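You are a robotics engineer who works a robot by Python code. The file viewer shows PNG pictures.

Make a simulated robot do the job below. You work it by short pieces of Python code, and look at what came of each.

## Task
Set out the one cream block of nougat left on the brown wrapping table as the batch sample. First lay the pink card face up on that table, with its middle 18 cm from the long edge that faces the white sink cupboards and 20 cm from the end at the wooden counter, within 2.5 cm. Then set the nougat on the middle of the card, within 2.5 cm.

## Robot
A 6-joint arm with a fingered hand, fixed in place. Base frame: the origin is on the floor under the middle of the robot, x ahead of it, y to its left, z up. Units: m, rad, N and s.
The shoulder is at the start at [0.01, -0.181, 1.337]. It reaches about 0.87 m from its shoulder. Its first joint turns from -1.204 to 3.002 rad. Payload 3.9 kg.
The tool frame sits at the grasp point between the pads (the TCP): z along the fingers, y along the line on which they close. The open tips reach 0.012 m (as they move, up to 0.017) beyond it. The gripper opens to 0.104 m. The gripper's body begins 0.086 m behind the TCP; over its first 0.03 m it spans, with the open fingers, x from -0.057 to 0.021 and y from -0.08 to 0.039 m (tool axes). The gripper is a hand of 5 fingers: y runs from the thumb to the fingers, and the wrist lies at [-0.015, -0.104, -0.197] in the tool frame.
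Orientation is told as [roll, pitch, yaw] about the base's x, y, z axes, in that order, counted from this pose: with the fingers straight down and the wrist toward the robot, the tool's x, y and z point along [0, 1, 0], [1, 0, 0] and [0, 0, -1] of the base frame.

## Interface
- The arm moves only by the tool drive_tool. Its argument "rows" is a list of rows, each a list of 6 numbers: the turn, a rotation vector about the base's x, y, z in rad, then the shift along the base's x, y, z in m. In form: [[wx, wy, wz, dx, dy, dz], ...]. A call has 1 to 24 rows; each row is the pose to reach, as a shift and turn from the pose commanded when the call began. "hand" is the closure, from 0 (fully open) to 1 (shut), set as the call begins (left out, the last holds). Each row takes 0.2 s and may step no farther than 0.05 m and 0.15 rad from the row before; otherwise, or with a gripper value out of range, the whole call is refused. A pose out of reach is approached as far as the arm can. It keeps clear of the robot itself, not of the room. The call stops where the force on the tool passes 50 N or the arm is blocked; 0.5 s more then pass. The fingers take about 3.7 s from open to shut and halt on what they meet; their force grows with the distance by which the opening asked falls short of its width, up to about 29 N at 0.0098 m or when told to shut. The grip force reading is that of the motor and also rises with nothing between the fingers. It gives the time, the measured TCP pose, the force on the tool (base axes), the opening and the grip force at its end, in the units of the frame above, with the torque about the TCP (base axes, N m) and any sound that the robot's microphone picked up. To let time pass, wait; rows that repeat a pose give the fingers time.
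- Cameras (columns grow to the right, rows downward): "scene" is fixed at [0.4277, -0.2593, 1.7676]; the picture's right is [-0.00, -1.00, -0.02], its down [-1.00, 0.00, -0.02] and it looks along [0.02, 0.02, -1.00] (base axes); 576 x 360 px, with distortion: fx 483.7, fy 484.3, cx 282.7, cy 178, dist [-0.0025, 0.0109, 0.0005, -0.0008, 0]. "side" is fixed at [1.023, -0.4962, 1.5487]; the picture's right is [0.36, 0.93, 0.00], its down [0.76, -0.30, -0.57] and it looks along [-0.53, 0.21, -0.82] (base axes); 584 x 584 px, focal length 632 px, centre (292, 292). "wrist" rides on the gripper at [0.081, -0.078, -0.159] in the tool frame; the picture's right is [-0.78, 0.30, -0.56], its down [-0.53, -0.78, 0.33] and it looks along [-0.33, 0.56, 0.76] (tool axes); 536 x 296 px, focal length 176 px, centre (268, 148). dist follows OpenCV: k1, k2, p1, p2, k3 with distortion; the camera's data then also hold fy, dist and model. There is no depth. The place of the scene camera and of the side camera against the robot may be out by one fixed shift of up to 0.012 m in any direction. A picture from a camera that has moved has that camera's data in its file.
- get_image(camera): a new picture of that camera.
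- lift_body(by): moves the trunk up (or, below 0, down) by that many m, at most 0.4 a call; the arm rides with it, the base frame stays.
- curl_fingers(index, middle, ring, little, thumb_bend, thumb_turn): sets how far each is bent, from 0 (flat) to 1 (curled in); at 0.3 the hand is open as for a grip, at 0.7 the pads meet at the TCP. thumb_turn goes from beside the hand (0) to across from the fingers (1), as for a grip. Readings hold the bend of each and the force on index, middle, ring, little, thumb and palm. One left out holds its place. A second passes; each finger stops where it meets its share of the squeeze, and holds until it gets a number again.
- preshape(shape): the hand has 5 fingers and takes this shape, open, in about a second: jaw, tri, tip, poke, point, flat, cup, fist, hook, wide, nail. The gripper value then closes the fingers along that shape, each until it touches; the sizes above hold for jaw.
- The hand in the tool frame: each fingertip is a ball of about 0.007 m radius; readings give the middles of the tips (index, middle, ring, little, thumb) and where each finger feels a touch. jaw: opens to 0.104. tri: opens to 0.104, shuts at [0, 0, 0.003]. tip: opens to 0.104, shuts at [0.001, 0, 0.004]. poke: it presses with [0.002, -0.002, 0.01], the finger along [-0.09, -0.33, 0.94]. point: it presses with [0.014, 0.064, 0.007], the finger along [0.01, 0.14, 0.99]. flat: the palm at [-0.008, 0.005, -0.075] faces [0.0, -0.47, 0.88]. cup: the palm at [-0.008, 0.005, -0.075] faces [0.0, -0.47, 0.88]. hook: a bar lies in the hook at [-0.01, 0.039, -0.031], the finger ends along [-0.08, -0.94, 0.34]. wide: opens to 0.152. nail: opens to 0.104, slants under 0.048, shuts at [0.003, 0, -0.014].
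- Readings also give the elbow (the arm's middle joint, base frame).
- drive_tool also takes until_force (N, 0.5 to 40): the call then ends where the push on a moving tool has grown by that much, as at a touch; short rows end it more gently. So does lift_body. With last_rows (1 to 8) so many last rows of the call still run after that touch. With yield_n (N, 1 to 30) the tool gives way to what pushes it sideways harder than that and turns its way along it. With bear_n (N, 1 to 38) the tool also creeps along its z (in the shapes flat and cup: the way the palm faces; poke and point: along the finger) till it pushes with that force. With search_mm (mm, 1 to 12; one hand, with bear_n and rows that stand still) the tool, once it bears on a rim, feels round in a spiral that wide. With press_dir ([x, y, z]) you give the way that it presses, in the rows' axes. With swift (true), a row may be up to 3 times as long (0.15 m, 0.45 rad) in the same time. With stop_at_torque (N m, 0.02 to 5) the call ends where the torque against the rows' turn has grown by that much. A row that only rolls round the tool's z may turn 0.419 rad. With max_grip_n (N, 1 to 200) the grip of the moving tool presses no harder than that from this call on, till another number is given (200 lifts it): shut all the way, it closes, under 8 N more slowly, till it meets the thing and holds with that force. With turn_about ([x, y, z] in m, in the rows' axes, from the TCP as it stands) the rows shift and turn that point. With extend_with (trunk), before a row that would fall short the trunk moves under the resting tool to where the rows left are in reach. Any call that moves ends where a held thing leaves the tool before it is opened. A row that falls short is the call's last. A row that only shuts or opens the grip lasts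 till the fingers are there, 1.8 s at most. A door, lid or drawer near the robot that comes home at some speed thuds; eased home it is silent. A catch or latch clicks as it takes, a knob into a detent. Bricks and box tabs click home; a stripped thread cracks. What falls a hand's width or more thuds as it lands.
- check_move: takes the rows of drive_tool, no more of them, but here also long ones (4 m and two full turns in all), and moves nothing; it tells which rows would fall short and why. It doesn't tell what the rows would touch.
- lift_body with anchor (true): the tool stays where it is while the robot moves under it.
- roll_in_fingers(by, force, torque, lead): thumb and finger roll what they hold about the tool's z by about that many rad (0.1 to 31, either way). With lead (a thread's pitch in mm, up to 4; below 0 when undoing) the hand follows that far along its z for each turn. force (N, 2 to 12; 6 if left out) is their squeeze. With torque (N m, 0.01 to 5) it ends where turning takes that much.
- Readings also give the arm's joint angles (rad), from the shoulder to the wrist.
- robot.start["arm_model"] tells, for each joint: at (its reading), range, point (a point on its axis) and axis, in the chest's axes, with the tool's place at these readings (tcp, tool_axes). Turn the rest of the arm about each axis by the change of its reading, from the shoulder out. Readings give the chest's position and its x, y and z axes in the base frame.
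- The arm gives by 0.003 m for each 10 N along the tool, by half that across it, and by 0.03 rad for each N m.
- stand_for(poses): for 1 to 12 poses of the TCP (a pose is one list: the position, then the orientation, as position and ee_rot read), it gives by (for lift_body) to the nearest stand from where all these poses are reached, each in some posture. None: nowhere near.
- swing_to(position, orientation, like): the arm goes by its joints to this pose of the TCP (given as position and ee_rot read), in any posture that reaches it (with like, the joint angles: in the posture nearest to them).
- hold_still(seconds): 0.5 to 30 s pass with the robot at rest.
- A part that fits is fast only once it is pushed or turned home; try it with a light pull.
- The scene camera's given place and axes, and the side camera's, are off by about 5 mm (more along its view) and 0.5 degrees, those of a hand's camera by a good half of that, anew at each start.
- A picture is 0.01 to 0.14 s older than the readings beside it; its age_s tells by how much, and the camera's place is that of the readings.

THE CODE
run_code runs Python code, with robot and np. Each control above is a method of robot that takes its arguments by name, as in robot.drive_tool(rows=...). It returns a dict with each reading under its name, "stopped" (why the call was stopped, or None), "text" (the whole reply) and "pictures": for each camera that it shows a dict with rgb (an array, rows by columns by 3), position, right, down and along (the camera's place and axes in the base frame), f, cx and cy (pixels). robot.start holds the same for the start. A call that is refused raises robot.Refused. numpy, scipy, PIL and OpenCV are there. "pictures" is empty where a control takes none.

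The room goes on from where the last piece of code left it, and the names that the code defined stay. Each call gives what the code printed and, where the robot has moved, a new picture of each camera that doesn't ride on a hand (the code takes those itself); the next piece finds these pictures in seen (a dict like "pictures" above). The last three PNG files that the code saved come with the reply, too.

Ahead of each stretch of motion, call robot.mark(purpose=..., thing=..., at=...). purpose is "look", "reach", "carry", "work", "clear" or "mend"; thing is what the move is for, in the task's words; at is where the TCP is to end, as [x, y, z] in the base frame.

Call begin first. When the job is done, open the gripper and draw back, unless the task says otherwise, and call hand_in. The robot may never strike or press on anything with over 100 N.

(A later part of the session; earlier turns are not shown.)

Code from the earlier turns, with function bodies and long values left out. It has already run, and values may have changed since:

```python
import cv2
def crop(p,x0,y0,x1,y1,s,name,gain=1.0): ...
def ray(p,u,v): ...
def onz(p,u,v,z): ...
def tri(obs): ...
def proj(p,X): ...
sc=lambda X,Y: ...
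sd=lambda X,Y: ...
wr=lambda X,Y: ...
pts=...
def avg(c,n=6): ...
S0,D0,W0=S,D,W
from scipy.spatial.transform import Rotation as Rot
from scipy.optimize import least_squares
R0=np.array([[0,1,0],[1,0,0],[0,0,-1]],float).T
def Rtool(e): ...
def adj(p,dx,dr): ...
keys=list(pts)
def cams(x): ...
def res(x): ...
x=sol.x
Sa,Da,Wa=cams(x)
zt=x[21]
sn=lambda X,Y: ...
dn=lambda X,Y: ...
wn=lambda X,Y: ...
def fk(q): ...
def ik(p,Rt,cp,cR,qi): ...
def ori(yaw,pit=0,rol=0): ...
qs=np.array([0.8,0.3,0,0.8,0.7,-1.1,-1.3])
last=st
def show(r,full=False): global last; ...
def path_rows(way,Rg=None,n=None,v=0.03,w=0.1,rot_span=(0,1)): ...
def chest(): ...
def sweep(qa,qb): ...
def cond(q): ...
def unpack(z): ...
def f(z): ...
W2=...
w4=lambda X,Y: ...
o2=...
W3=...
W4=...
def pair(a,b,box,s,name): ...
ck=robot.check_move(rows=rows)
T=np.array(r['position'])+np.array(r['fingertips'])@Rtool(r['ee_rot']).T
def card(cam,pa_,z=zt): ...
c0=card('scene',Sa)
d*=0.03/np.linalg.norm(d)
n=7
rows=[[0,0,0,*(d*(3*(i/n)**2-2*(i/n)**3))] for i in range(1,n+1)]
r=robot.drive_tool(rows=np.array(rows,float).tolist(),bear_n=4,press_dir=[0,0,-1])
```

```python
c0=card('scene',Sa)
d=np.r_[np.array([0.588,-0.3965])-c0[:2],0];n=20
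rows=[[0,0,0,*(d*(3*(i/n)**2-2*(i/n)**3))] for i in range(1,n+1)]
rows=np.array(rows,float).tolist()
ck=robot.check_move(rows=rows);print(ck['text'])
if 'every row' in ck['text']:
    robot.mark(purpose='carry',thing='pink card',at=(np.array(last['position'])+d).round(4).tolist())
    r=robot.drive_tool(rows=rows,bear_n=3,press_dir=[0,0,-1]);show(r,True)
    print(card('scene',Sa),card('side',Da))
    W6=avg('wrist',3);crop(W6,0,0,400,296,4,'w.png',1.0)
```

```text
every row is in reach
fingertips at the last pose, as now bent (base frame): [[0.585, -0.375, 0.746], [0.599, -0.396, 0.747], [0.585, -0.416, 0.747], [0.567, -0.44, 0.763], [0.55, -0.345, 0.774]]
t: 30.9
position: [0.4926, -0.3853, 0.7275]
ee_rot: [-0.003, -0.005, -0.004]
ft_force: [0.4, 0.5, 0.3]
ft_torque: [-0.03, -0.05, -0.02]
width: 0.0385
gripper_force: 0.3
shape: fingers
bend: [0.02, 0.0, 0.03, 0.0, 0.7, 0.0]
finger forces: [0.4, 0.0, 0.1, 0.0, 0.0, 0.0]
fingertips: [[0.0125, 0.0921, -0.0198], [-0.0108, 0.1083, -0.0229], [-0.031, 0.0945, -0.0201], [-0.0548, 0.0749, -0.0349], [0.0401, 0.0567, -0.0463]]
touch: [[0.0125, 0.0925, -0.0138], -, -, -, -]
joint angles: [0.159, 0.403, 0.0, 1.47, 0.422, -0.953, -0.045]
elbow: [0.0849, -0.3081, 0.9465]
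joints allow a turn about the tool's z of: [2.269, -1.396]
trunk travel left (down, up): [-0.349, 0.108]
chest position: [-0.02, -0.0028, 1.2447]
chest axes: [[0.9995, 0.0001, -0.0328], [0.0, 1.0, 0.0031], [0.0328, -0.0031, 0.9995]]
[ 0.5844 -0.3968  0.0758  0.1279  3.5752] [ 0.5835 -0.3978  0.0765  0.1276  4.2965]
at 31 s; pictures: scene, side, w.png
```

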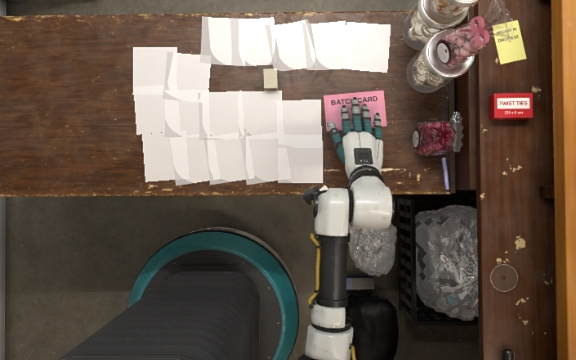

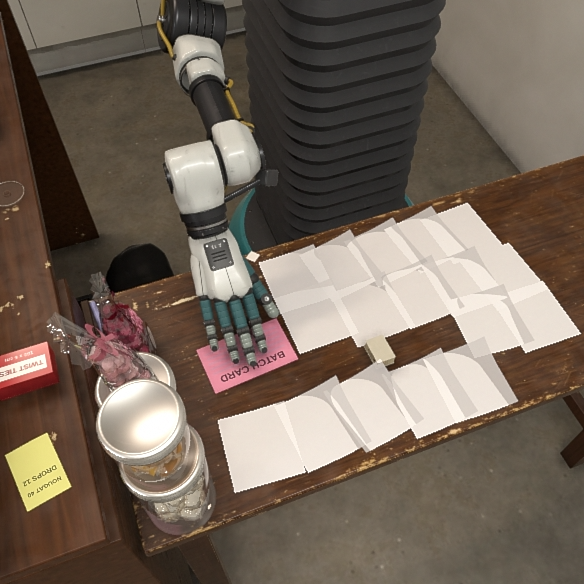

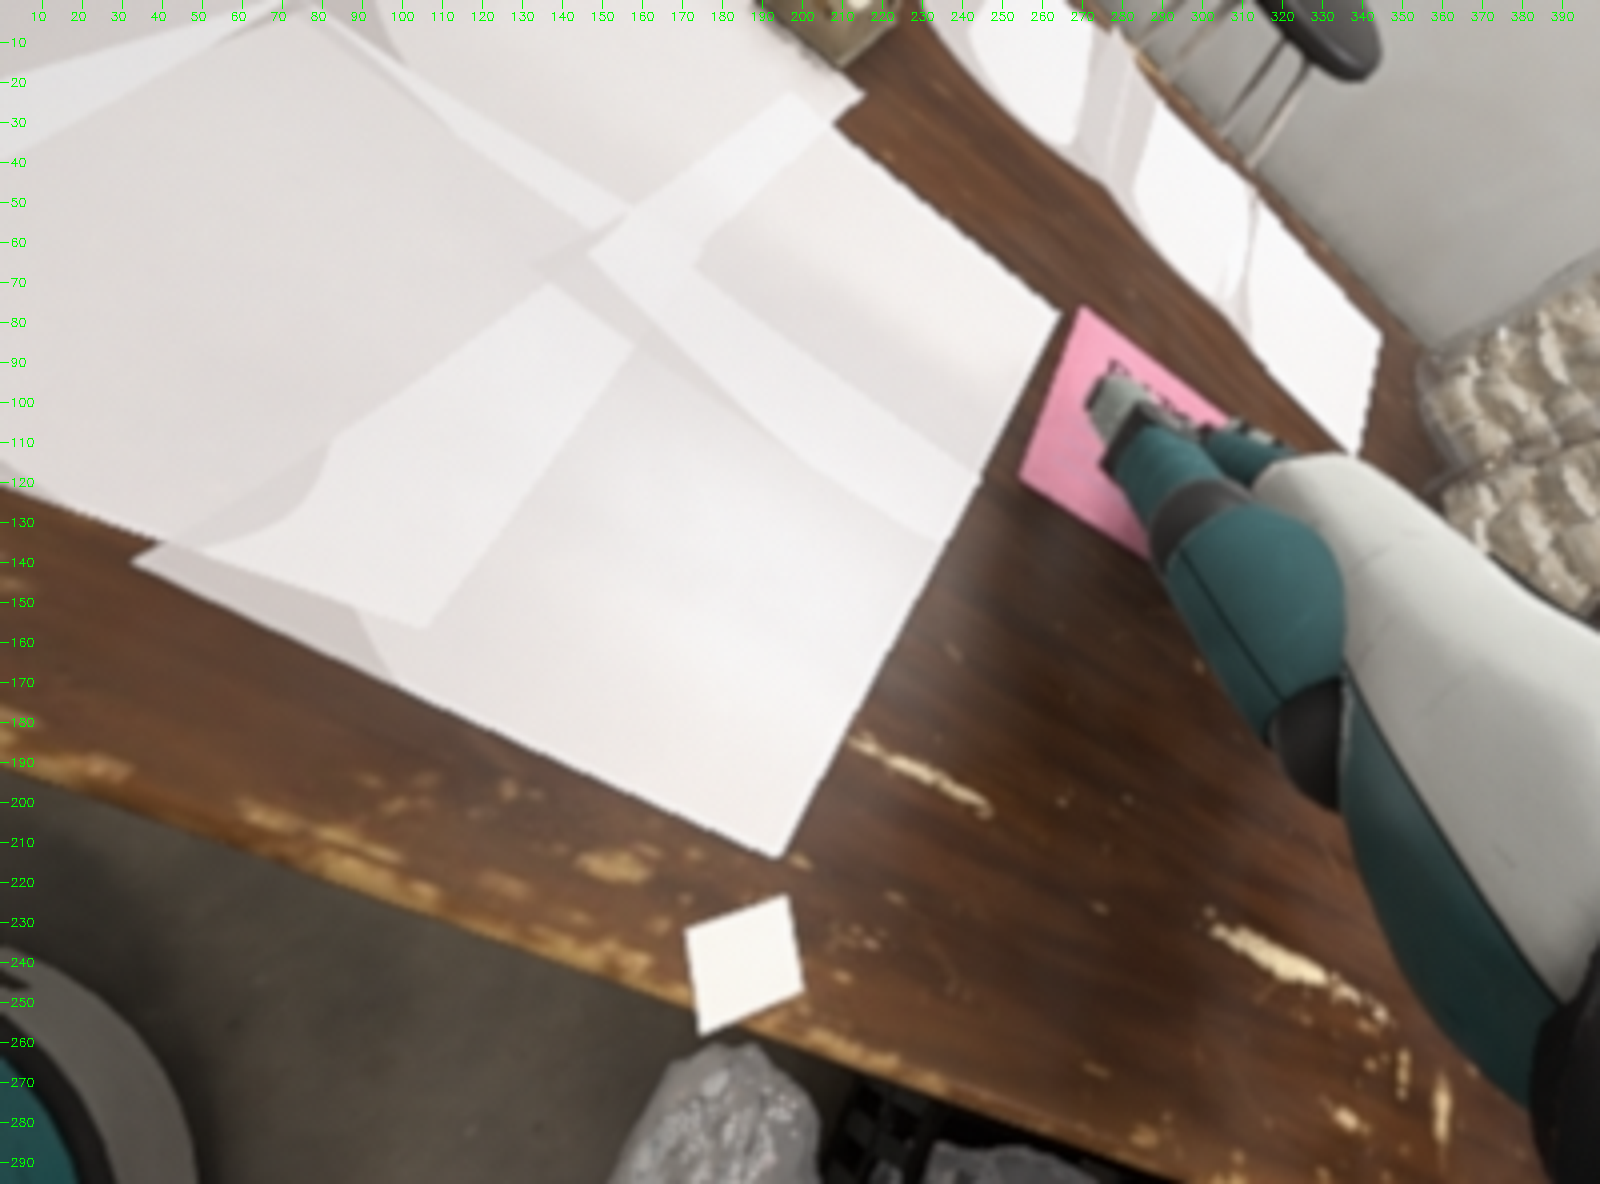

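```python
w0=lambda X,Y:(X/4-.5,Y/4-.5)
obs={}
for k in keys: obs[k]=[('S',pts[k][0]),('D',pts[k][1]),('W0',pts[k][2])]
for k,v in o2.items(): obs[k].append(('W2',v))
for k,v in {'farL':w4(514,393),'nearL':w4(366,639),'nearR':w4(787,849),'papernear':w4(284,449),'paperfar':w4(568,84),'scrap':w4(254,518)}.items(): obs[k].append(('W3',v))
obs['paperfar']+=[('W4',w0(870,540)),('W6',w0(1063,314))];obs['papernear']+=[('W6',w0(779,860))];obs['scrap']+=[('W6',w0(745,963))]
obs['p2']=[('S',sn(671,648)),('D',dn(243,521)),('W4',w0(611,290)),('W6',w0(867,94))]
top={'nL':[('S',sn(385,608)),('D',dn(597,340)),('W0',wn(315,72)),('W4',w0(440,109))],
'nR':[('S',sn(603,606)),('D',dn(362,432)),('W0',wn(537,243)),('W4',w0(580,205))],
'fL':[('S',sn(372,302)),('D',dn(783,655)),('W4',w0(563,39))],
'fR':[('S',sn(592,298)),('W4',w0(683,125))]}
K1=list(obs);K2=list(top);IM={'W0':W0,'W2':W2,'W3':W3,'W4':W4,'W6':W6}
def cams2(x):
    a,b,_=cams(x);d={'S':a,'D':b}
    for k,v in IM.items(): d[k]=adj(v,x[12:15],x[15:18])
    return d
def res2(x):
    cs=cams2(x);r=[]
    for i,k in enumerate(K1+K2):
        X=np.r_[x[23+2*i:25+2*i],x[21] if k in obs else x[22]]
        for c,o in (obs[k] if k in obs else top[k]): r+=list((proj(cs[c],X)-o)/(0.4 if c in 'SD' else 0.8))
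    r+=list(x[0:3]/0.004)+list(x[3:6]/0.006)+list(x[6:9]/0.004)+list(x[9:12]/0.006)+list(x[12:15]/0.002)+list(x[15:18]/0.004)+list(x[18:21]/0.006)+[(x[21]-0.7418)/0.001]
    return np.array(r)
x0=np.r_[x[:21],0.742,0.758,np.concatenate([onz(Sa,*(obs[k] if k in obs else top[k])[0][1],0.745)[:2] for k in K1+K2])]
sol=least_squares(res2,x0,x_scale=0.01);x2=sol.x
print(sol.cost,x2[:21].reshape(-1,3),x2[21:23])
for i,k in enumerate(K1+K2): print(k,x2[23+2*i:25+2*i])
NG=x2[-8:].reshape(4,2);print('nougat',NG.mean(0),np.arctan2(*(NG[2]+NG[3]-NG[0]-NG[1])[::-1]))
Sb,Db=cams2(x2)['S'],cams2(x2)['D'];zb=x2[21]
print('curl',tri([(Sb,*sn(545,322)),(Db,*dn(570,682))]))
cp,cR=chest()
for pit in [-0.2,-0.3,-0.4,-0.5]:
  for dz in [0,-0.06,-0.1,-0.15]:
    q,e,ps=ik(np.array([0.65,-0.22,0.755]),ori(1.57,pit).as_matrix()@R0,cp+[-dz*0.12,0,dz],cR,qs)
    print(pit,dz,round(e,4),q.round(2),ps[3].round(2),round(cond(q),3))
crop(W4,90,0,240,100,10,'a.png',1.0)
```

```text
25.35623632278149 [[-0.0016 -0.0006  0.0008]
 [-0.0023  0.0033 -0.0077]
 [ 0.0007 -0.001  -0.0027]
 [ 0.0029 -0.006   0.0041]
 [ 0.0002  0.0004 -0.0005]
 [ 0.0085  0.0017 -0.0008]
 [-0.0019 -0.0035 -0.0043]] [0.742  0.7582]
farL [ 0.4812 -0.3669]
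farR [ 0.4805 -0.4945]
nearR [ 0.4027 -0.4955]
nearL [ 0.4035 -0.3666]
scrap [ 0.4167 -0.3323]
papernear [ 0.433  -0.3288]
paperfar [ 0.61   -0.3271]
p2 [ 0.6299 -0.2451]
nL [ 0.6318 -0.2074]
nR [ 0.6327 -0.2354]
fL [ 0.6716 -0.2058]
fR [ 0.6726 -0.2345]
nougat [ 0.6522 -0.2208] 0.031458679788582515
curl (array([ 0.6684, -0.2286,  0.7619]), [0.0001, 0.0001])
-0.2 0 0.0299 [ 1.05  0.14  0.    0.32  0.76 -1.21 -1.96] [ 0.31 -0.22  1.1 ] 0.0
-0.2 -0.06 0.0087 [ 1.14  0.15  0.    0.32  0.75 -1.36 -1.9 ] [ 0.33 -0.23  1.06] 0.0
-0.2 -0.1 0.0 [ 1.07  0.16  0.    0.57  0.75 -1.53 -1.77] [ 0.33 -0.23  1.01] -0.022
-0.2 -0.15 0.0 [ 1.    0.18  0.    0.88  0.78 -1.7  -1.61] [ 0.32 -0.24  0.93] -0.049
-0.3 0 0.019 [ 1.04  0.15  0.    0.33  0.8  -1.18 -2.03] [ 0.31 -0.23  1.09] -0.0
-0.3 -0.06 0.0 [ 1.01  0.16  0.    0.55  0.79 -1.39 -1.89] [ 0.32 -0.23  1.03] -0.021
-0.3 -0.1 0.0 [ 0.92  0.18  0.    0.86  0.79 -1.54 -1.74] [ 0.3  -0.24  0.96] -0.049
-0.3 -0.15 0.0 [ 0.9   0.19  0.    1.06  0.81 -1.67 -1.61] [ 0.3  -0.24  0.91] -0.065
-0.4 0 0.0088 [ 1.02  0.16  0.    0.33  0.86 -1.14 -2.12] [ 0.31 -0.23  1.09] 0.0
-0.4 -0.06 0.0 [ 0.86  0.18  0.    0.82  0.82 -1.4  -1.86] [ 0.29 -0.24  0.99] -0.047
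-0.4 -0.1 0.0 [ 0.82  0.19  0.    1.02  0.82 -1.51 -1.74] [ 0.28 -0.24  0.94] -0.065
-0.4 -0.15 0.0 [ 0.81  0.21  0.    1.19  0.84 -1.62 -1.62] [ 0.29 -0.25  0.88] -0.078
-0.5 0 0.0 [ 0.96  0.17  0.    0.43  0.91 -1.13 -2.17] [ 0.3  -0.23  1.07] -0.009
-0.5 -0.06 0.0 [ 0.76  0.19  0.    0.98  0.86 -1.35 -1.87] [ 0.27 -0.24  0.96] -0.062
-0.5 -0.1 0.0 [ 0.73  0.2   0.    1.15  0.85 -1.45 -1.77] [ 0.26 -0.25  0.92] -0.076
-0.5 -0.15 0.0 [ 0.73  0.22  0.    1.31  0.86 -1.56 -1.65] [ 0.27 -0.25  0.87] -0.088
at 31 s; pictures: a.png
```

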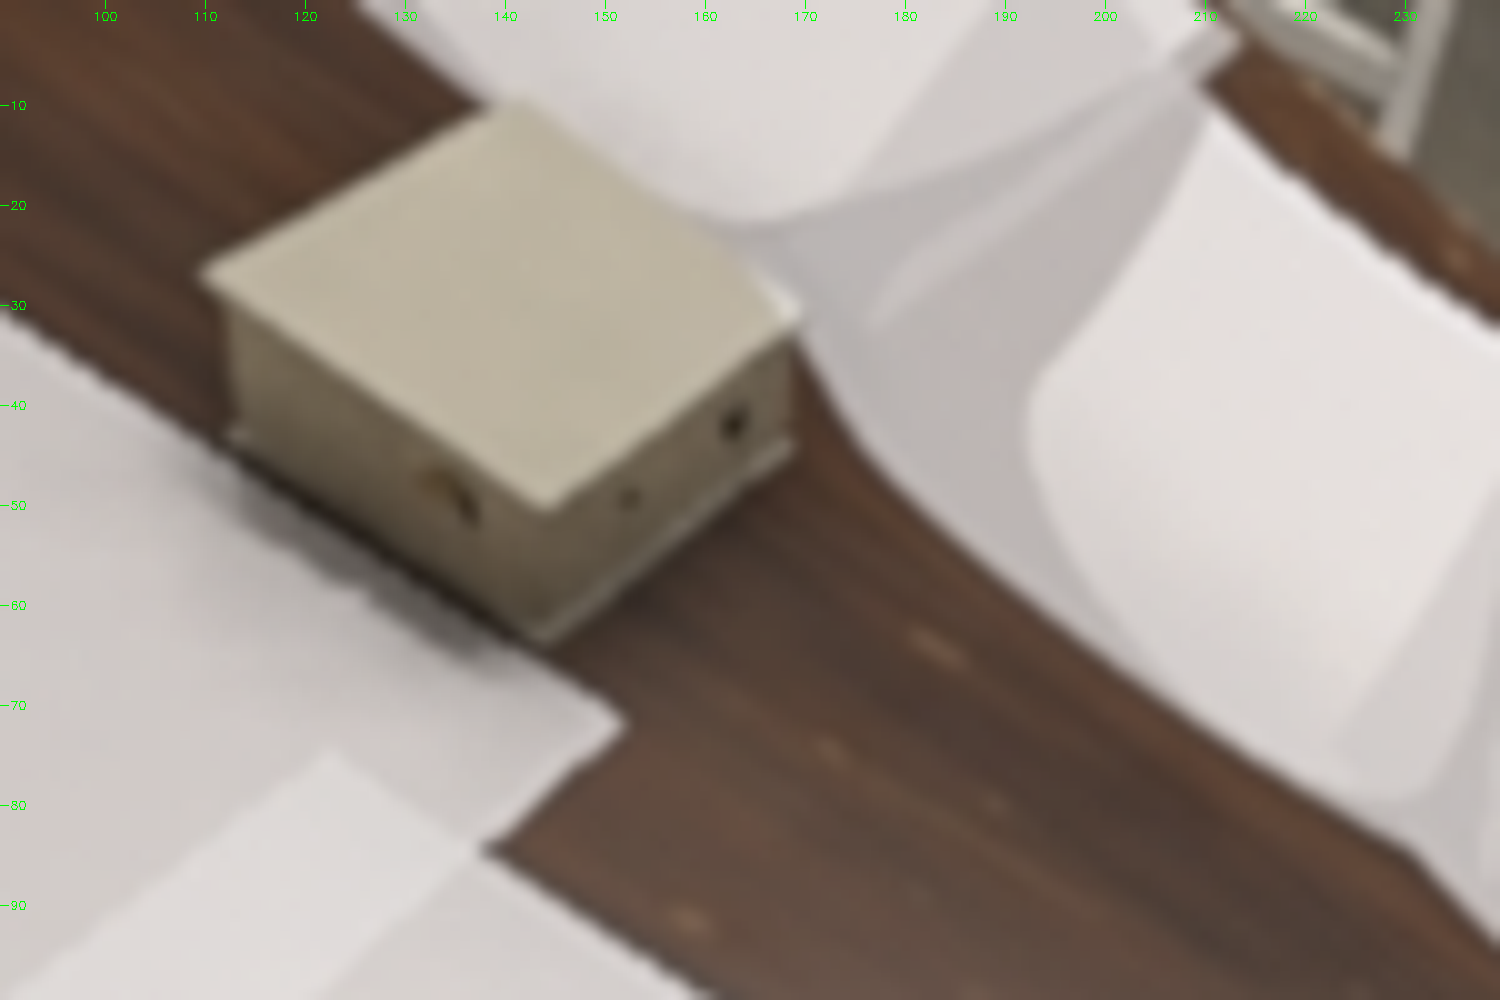

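```python
Rn=Rot.from_rotvec([0,0,0.03])*ori(np.pi/2,-0.35)
rows=path_rows([[0.4926,-0.3853,0.83],[0.56,-0.32,0.885],[0.65,-0.221,0.885]],Rn,n=22,rot_span=(0.15,1))
print(np.abs(np.linalg.norm(np.diff(np.array(rows)[:,:3],axis=0),axis=1)).max())
ck=robot.check_move(rows=rows);print(ck['text'])
if 'every row' in ck['text']:
    robot.mark(purpose='reach',thing='cream block of nougat',at=[0.651,-0.221,0.756])
    r=robot.drive_tool(rows=rows);show(r)
    if not r['stopped'] and np.linalg.norm(np.array(r['position'])-[0.65,-0.221,0.885])<0.008:
        r=robot.preshape(shape='tip');show(r)
        r=robot.lift_body(by=-0.09);show(r,True)
        W7=avg('wrist',3);crop(W7,150,60,400,296,5,'w.png',1.0)
        print(card('scene',Sa),card('side',Da))
```

```text
0.1308126048444093
every row is in reach
fingertips at the last pose, as now bent (base frame): [[0.63, -0.128, 0.9], [0.65, -0.111, 0.91], [0.67, -0.125, 0.916], [0.688, -0.144, 0.937], [0.596, -0.166, 0.915]]
{'stopped': None, 't': 36.3, 'position': [0.6512, -0.219, 0.8856], 'ee_rot': [-0.349, 0.0, 1.598], 'ft_force': [-0.2, -0.1, 0.0], 'width': 0.0389, 'gripper_force': 0.1, 'finger forces': [0.0, 0.1, 0.0, 0.0, 0.0, 0.0]}
{'stopped': None, 't': 37.2, 'position': [0.6511, -0.2192, 0.8856], 'ee_rot': [-0.349, 0.0, 1.598], 'ft_force': [-0.5, 0.1, -0.4], 'width': 0.0972, 'gripper_force': 0.0, 'finger forces': [0.0, 0.0, 0.0, 0.0, 0.1, 0.0]}
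t: 39.0
position: [0.6509, -0.2213, 0.798]
ee_rot: [-0.345, 0.006, 1.596]
ft_force: [-0.6, 0.1, 0.2]
ft_torque: [-0.03, 0.02, 0.0]
width: 0.1008
gripper_force: 0.1
shape: tip
bend: [0.32, 0.93, 0.95, 0.96, 0.3, 0.97]
finger forces: [0.0, 0.1, 0.0, 0.0, 0.0, 0.0]
fingertips: [[0.0013, 0.0558, 0.0029], [-0.0093, -0.0042, -0.0463], [-0.0253, -0.0073, -0.0551], [-0.0361, -0.0083, -0.0623], [-0.0001, -0.0585, 0.0017]]
joint angles: [0.925, 0.187, 0.0, 1.096, 0.81, -1.644, -1.658]
elbow: [0.2961, -0.2442, 0.9513]
trunk travel left (down, up): [-0.259, 0.198]
chest position: [-0.0001, -0.0025, 1.1545]
chest axes: [[0.9944, 0.0003, -0.1059], [0.0, 1.0, 0.0024], [0.1059, -0.0023, 0.9944]]
[ 0.5815 -0.397   0.0769  0.1276  5.3493] [ 0.5813 -0.3973  0.077   0.1277  4.3711]
at 39 s; pictures: scene, side, w.png
```

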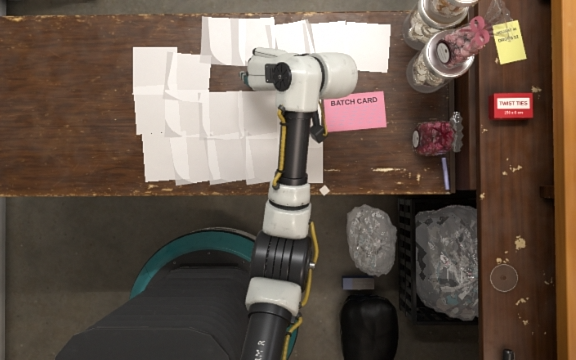

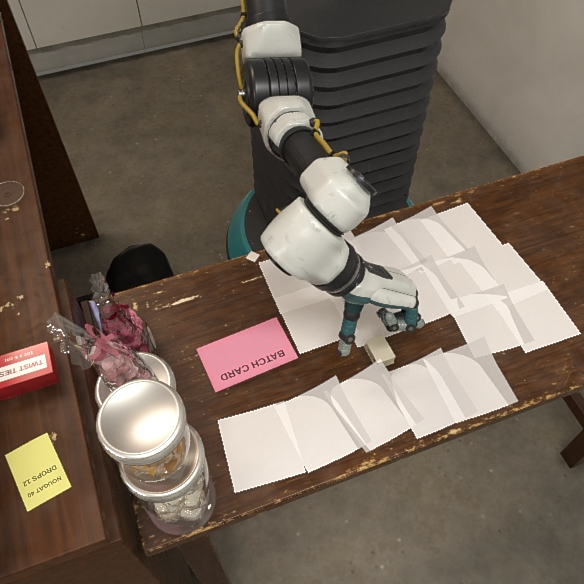

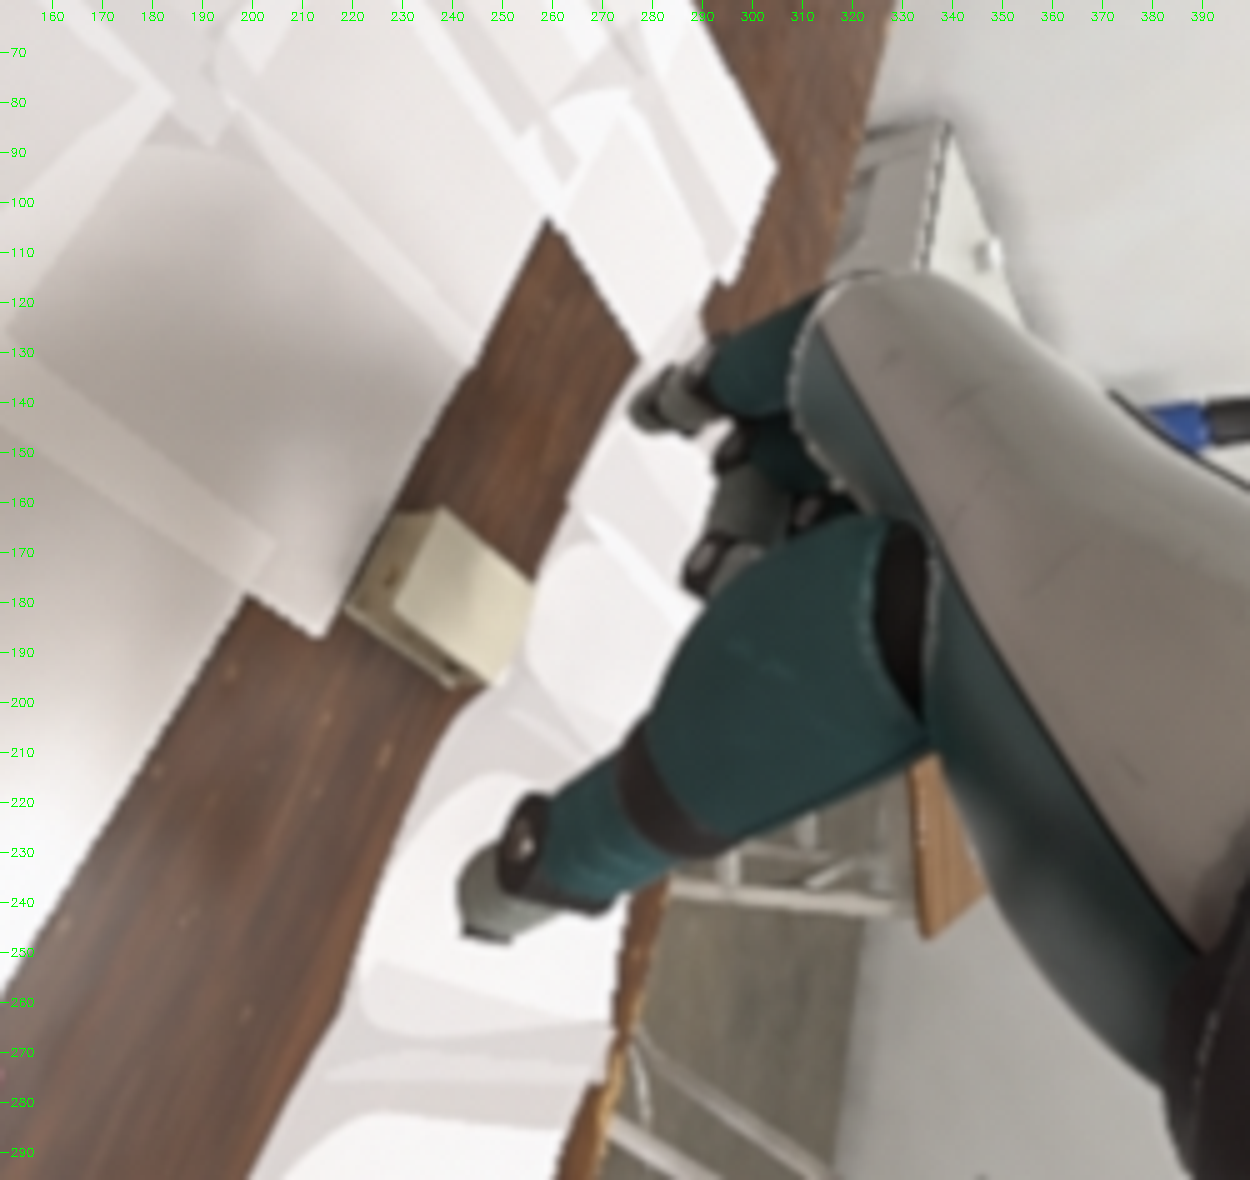

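```python
w5=lambda X,Y:(150+X/5-.5,60+Y/5-.5)
def wadj(p):
    Rr=Rot.from_euler('xyz',last['ee_rot']).as_matrix();return adj(p,Rr@x2[12:15],Rr@x2[15:18])
for cam in [W7,wadj(W7)]:
    C=np.array([onz(cam,*w5(*o),0.758) for o in [(442,506),(393,606),(537,585),(497,688)]]);print(C,C.mean(0))
    print('bottom',onz(cam,*w5(343,606),0.741),'p2',onz(cam,*w5(322,640),0.742))
T=np.array(last['position'])+np.array(last['fingertips'])@Rtool(last['ee_rot']).T
print(T[[0,4]],[proj(Db,t) for t in T[[0,4]]],[proj(W7,t) for t in T[[0,4]]])
D7=avg('side',3);crop(D7,320,280,440,390,10,'a.png',1.2)
```

```text
[[ 0.631  -0.2024  0.758 ]
 [ 0.6316 -0.2303  0.758 ]
 [ 0.6704 -0.1998  0.758 ]
 [ 0.6712 -0.2299  0.758 ]] [ 0.6511 -0.2156  0.758 ]
bottom [ 0.6305 -0.2308  0.741 ] p2 [ 0.6294 -0.2405  0.742 ]
[[ 0.6284 -0.2036  0.758 ]
 [ 0.629  -0.2312  0.758 ]
 [ 0.6671 -0.2014  0.758 ]
 [ 0.6679 -0.231   0.758 ]] [ 0.6481 -0.2168  0.758 ]
bottom [ 0.6279 -0.2316  0.741 ] p2 [ 0.6268 -0.2413  0.742 ]
[[ 0.6493 -0.1655  0.7945]
 [ 0.653  -0.2798  0.7968]] [array([418.0098, 321.4109]), array([344.2086, 348.2159])] [array([278.2734, 143.7494]), array([246.9621, 239.5609])]
at 39 s; pictures: a.png
```

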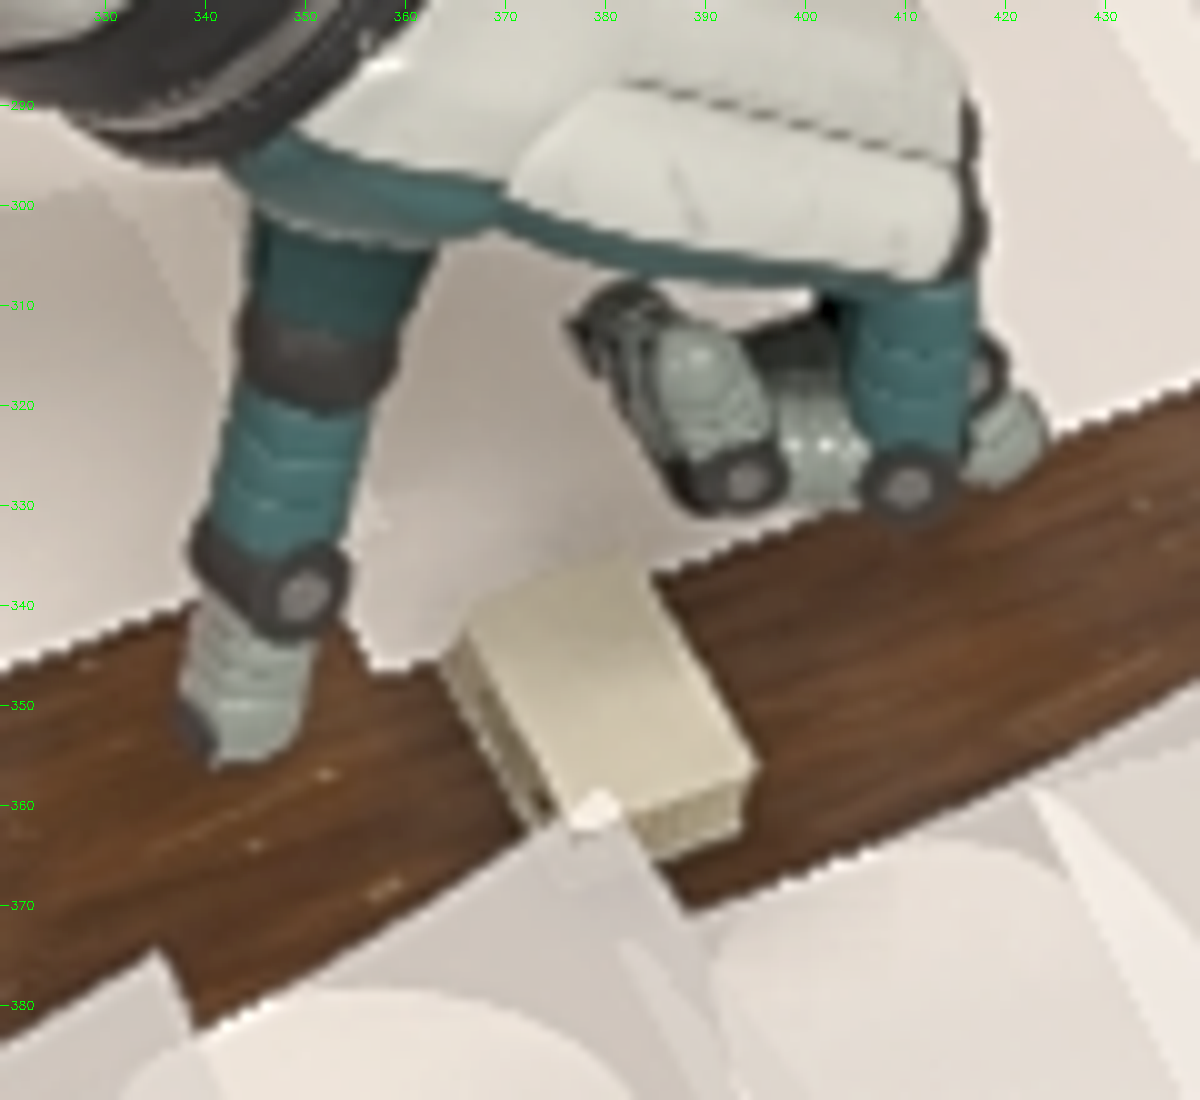

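```python
robot.mark(purpose='reach',thing='cream block of nougat',at=[0.6505,-0.2175,0.755])
rows=path_rows([[0.6505,-0.2175,0.785],[0.6505,-0.2175,0.755]],Rn,n=10)
r=robot.drive_tool(rows=rows,hand=0.55,until_force=3);show(r,True)
W8=avg('wrist',3);crop(W8,200,120,340,260,8,'w.png',1.0)
D8=avg('side',3);crop(D8,320,280,440,390,10,'a.png',1.2)
```

```text
t: 41.5
position: [0.6507, -0.2179, 0.7524]
ee_rot: [-0.351, -0.005, 1.608]
ft_force: [-0.2, -0.6, 0.0]
ft_torque: [-0.01, -0.03, 0.0]
width: 0.0456
gripper_force: 0.0
shape: tip
bend: [0.52, 0.93, 0.95, 0.96, 0.53, 1.0]
finger forces: [0.1, 0.0, 0.0, 0.0, 0.0, 0.0]
fingertips: [[0.0005, 0.0299, 0.0042], [-0.0093, -0.0042, -0.0463], [-0.0253, -0.0073, -0.0551], [-0.0368, -0.0079, -0.0606], [-0.0001, -0.0306, 0.0037]]
joint angles: [0.915, 0.178, 0.0, 0.97, 0.815, -1.546, -1.759]
elbow: [0.2952, -0.2406, 0.9469]
joints allow a turn about the tool's z of: [4.014, -0.349]
trunk travel left (down, up): [-0.259, 0.198]
chest position: [0.0001, -0.0027, 1.1546]
chest axes: [[0.9944, 0.0003, -0.1061], [0.0, 1.0, 0.0025], [0.1061, -0.0025, 0.9944]]
at 42 s; pictures: scene, side, w.png, a.png
```

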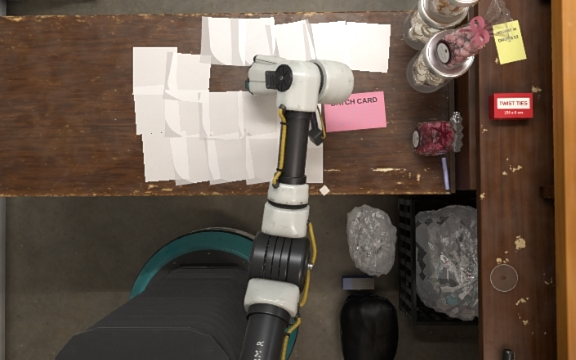

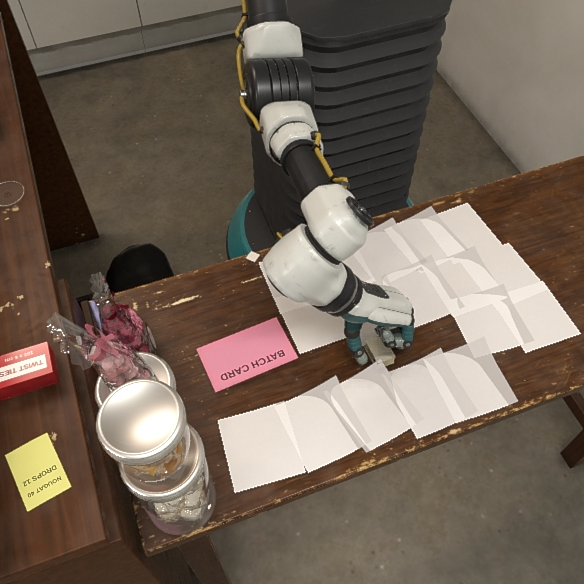

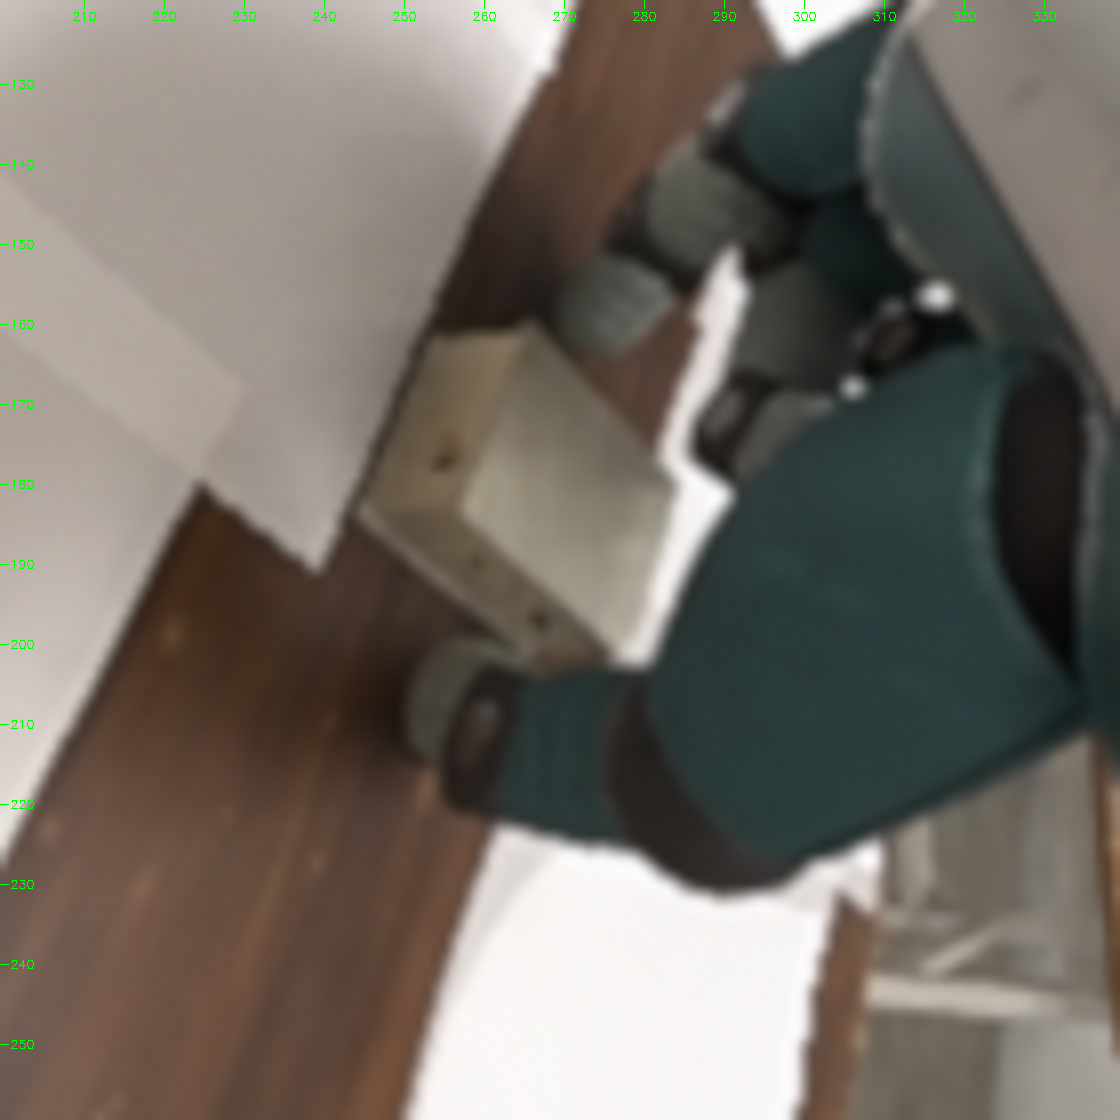

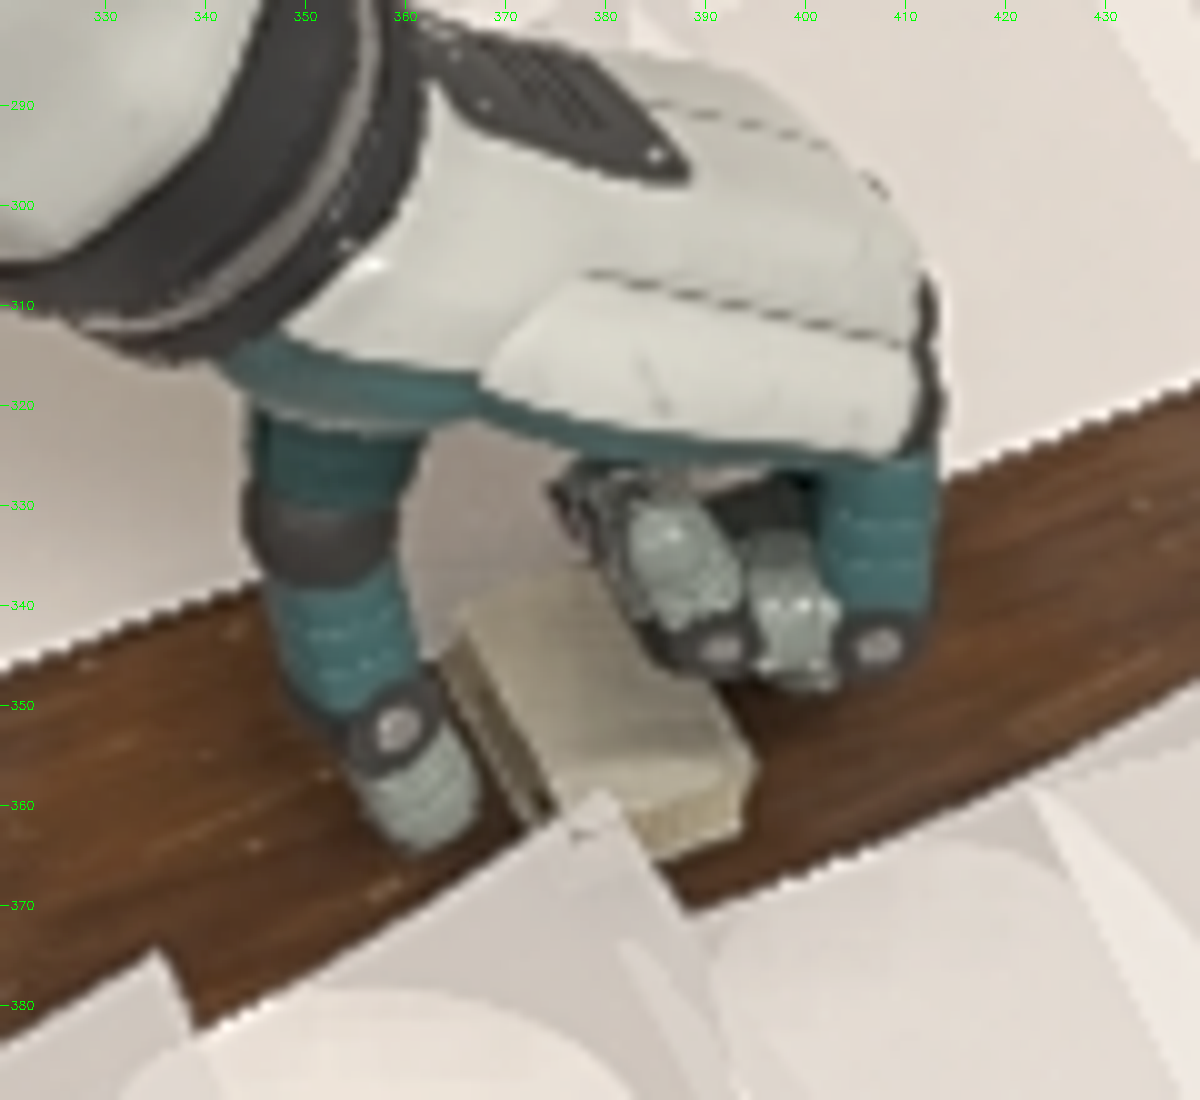

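```python
r=robot.drive_tool(rows=[[0,0,0,0,0,0]],hand=1.0,max_grip_n=6);show(r,True)
W9=avg('wrist',3);crop(W9,200,120,340,260,8,'w.png',1.0)
print(card('scene',Sb,0.741),card('side',Db,0.741))
```

```text
t: 43.3
position: [0.6508, -0.2179, 0.7524]
ee_rot: [-0.351, -0.005, 1.608]
ft_force: [0.7, 0.3, 0.6]
mean force: [0.23, -0.19, 0.19]
ft_torque: [0.01, 0.04, 0.04]
width: 0.0268
gripper_force: 6.0
shape: tip
bend: [0.59, 0.96, 0.98, 0.99, 0.61, 1.0]
finger forces: [5.8, 0.0, 0.0, 0.0, 5.7, 0.0]
fingertips: [[0.0007, 0.0199, 0.0035], [-0.0093, -0.0031, -0.051], [-0.0248, -0.0075, -0.0606], [-0.0366, -0.0084, -0.0663], [-0.0005, -0.0185, 0.0022]]
touch: [[0.0011, 0.0158, 0.0031], -, -, -, [0.0, -0.0128, 0.0031]]
joint angles: [0.915, 0.178, 0.0, 0.97, 0.815, -1.546, -1.759]
elbow: [0.2952, -0.2406, 0.9469]
joints allow a turn about the tool's z of: [4.014, -0.349]
trunk travel left (down, up): [-0.259, 0.198]
chest position: [0.0001, -0.0026, 1.1545]
chest axes: [[0.9944, 0.0003, -0.1061], [0.0, 1.0, 0.0025], [0.1061, -0.0024, 0.9944]]
[ 0.5834 -0.3982  0.0776  0.1279  4.2711] [ 0.5824 -0.3981  0.0773  0.1284  4.3863]
at 43 s; pictures: scene, side, w.png
```

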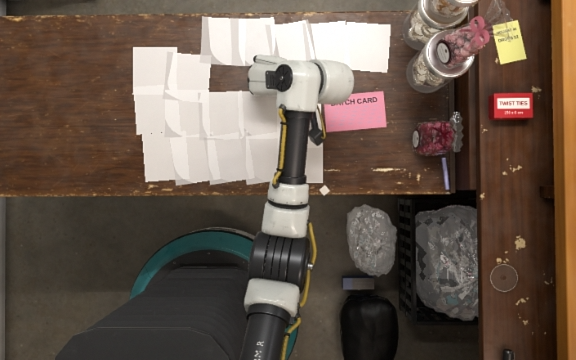

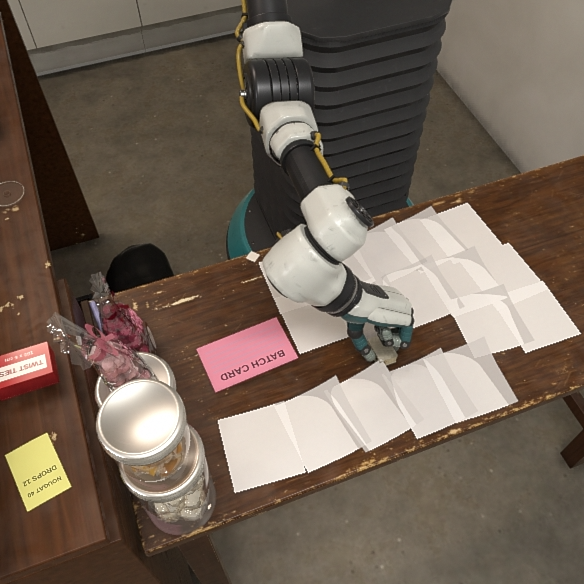

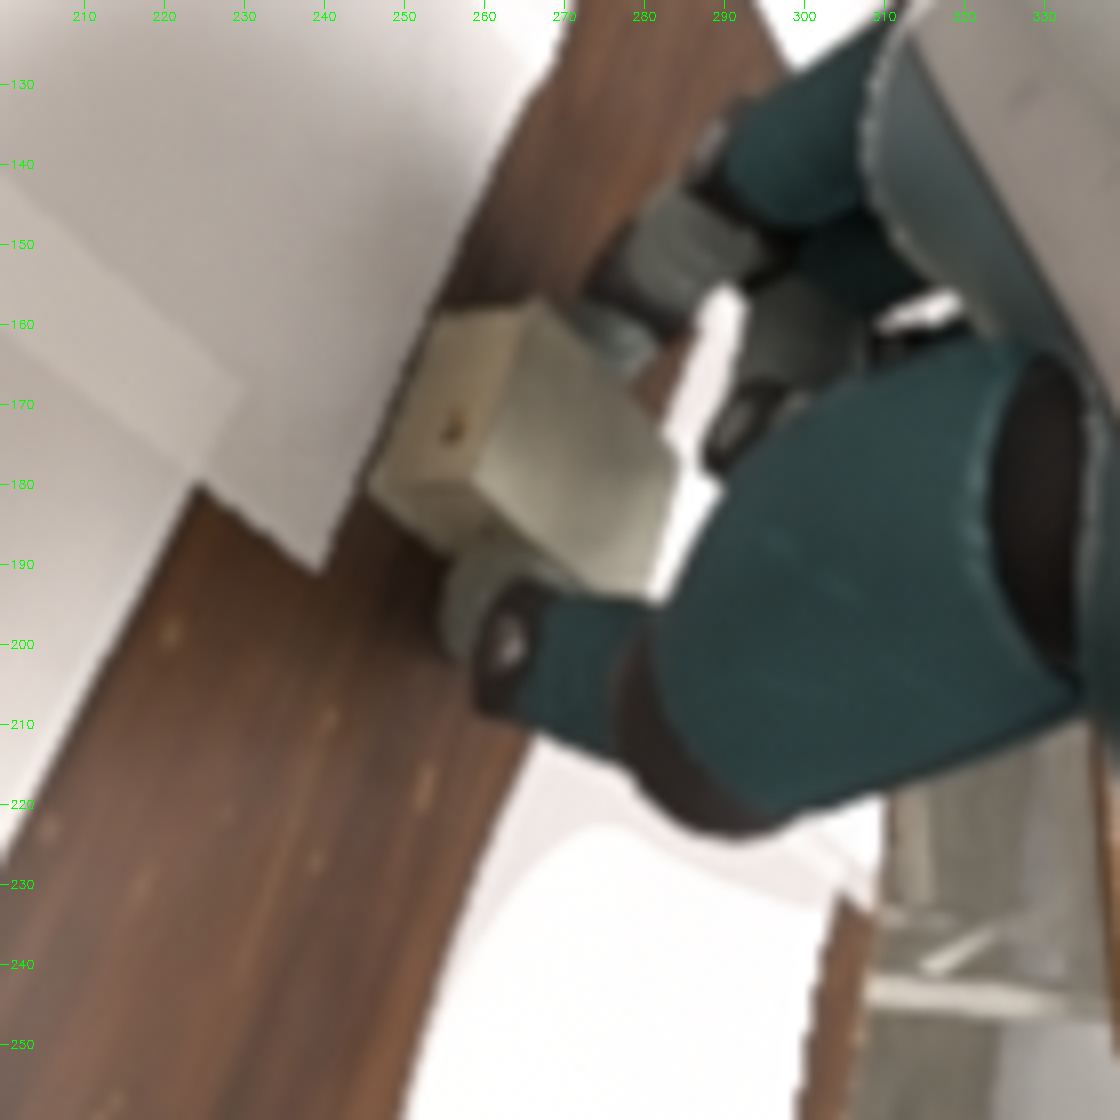

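```python
pgr=np.array(last['position']);Rgr=Rot.from_euler('xyz',last['ee_rot'])
Rp=Rot.from_rotvec([0,0,0.075-1.608])*Rgr
rows=path_rows([pgr+[-0.035,0.015,0.018],[0.615,-0.22,0.86],[0.581,-0.397,0.84],[0.581,-0.397,0.767]],Rp,n=23,rot_span=(0.2,0.95))
print(np.array(rows)[:6].round(4),np.linalg.norm(np.diff(np.array(rows)[:,:3],axis=0),axis=1).max())
cp,cR=chest();q=np.array(last['joint angles'])
for rw in rows[2::4]:
    q,e,ps=ik(pgr+rw[3:],(Rot.from_rotvec(rw[:3])*Rgr).as_matrix()@R0,cp,cR,q);print((pgr+rw[3:]).round(3),q.round(2),round(e,4),round(cond(q),3),ps[3].round(2),ps[5].round(2))
ck=robot.check_move(rows=rows);print(ck['text'])
if 'every row' in ck['text']:
    robot.mark(purpose='carry',thing='cream block of nougat',at=[0.581,-0.397,0.753])
    r=robot.drive_tool(rows=rows);show(r,True)
    W10=avg('wrist',3);crop(W10,170,90,350,270,6,'w.png',1.0)
```

```text
[[-0.     -0.     -0.     -0.0012  0.0005  0.0007]
 [-0.     -0.     -0.     -0.0045  0.0018  0.0029]
 [-0.     -0.     -0.     -0.0093  0.0032  0.0074]
 [-0.     -0.     -0.     -0.0148  0.0036  0.0144]
 [-0.     -0.     -0.0024 -0.0203  0.0019  0.0236]
 [-0.     -0.     -0.0287 -0.0256 -0.0029  0.0339]] 0.13301950229674087
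[ 0.641 -0.215  0.76 ] [ 0.87  0.19  0.    1.06  0.83 -1.58 -1.72] 0.0 -0.067 [ 0.29 -0.24  0.94] [ 0.59 -0.32  0.95]
[ 0.62  -0.229  0.797] [ 0.78  0.24  0.    1.34  0.87 -1.65 -1.53] 0.0 -0.088 [ 0.26 -0.26  0.92] [ 0.56 -0.33  0.99]
[ 0.603 -0.285  0.823] [ 0.64  0.36  0.    1.6   0.8  -1.53 -1.12] 0.0 -0.097 [ 0.22 -0.29  0.9 ] [ 0.51 -0.36  1.01]
[ 0.59  -0.35   0.817] [ 0.52  0.4   0.    1.69  0.51 -1.37 -0.66] 0.0 -0.092 [ 0.19 -0.31  0.88] [ 0.47 -0.37  1.01]
[ 0.582 -0.391  0.787] [ 0.48  0.35  0.    1.6   0.18 -1.27 -0.3 ] 0.0 -0.098 [ 0.18 -0.29  0.87] [ 0.47 -0.36  0.98]
[ 0.581 -0.397  0.767] [ 0.48  0.31  0.    1.54  0.07 -1.22 -0.2 ] 0.0 -0.1 [ 0.18 -0.28  0.87] [ 0.47 -0.35  0.96]
every row is in reach
fingertips at the last pose, as now bent (base frame): [[0.601, -0.395, 0.764], [0.577, -0.387, 0.819], [0.574, -0.399, 0.833], [0.573, -0.407, 0.842], [0.563, -0.398, 0.766]]
t: 48.4
position: [0.5812, -0.3956, 0.7675]
ee_rot: [-0.348, 0.0, 0.073]
ft_force: [0.6, 0.2, -0.3]
ft_torque: [-0.03, -0.02, -0.02]
width: 0.0255
gripper_force: 6.5
shape: tip
bend: [0.59, 1.0, 1.0, 1.0, 0.61, 1.0]
finger forces: [5.7, 0.0, 0.0, 0.1, 5.8, 0.0]
fingertips: [[0.0007, 0.0199, 0.0035], [-0.0081, -0.0026, -0.06], [-0.0248, -0.0041, -0.0649], [-0.0368, -0.0068, -0.0703], [-0.0015, -0.0182, 0.0026]]
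touch: [[0.0003, 0.0159, 0.0038], -, -, -, [-0.001, -0.0122, 0.0029]]
joint angles: [0.483, 0.291, 0.0, 1.546, 0.047, -1.243, -0.202]
elbow: [0.1836, -0.2745, 0.8662]
joints allow a turn about the tool's z of: [2.269, -1.571]
trunk travel left (down, up): [-0.259, 0.198]
chest position: [0.0006, -0.0032, 1.1553]
chest axes: [[0.9944, 0.0003, -0.1054], [0.0, 1.0, 0.0028], [0.1054, -0.0028, 0.9944]]
at 48 s; pictures: scene, side, w.png
```

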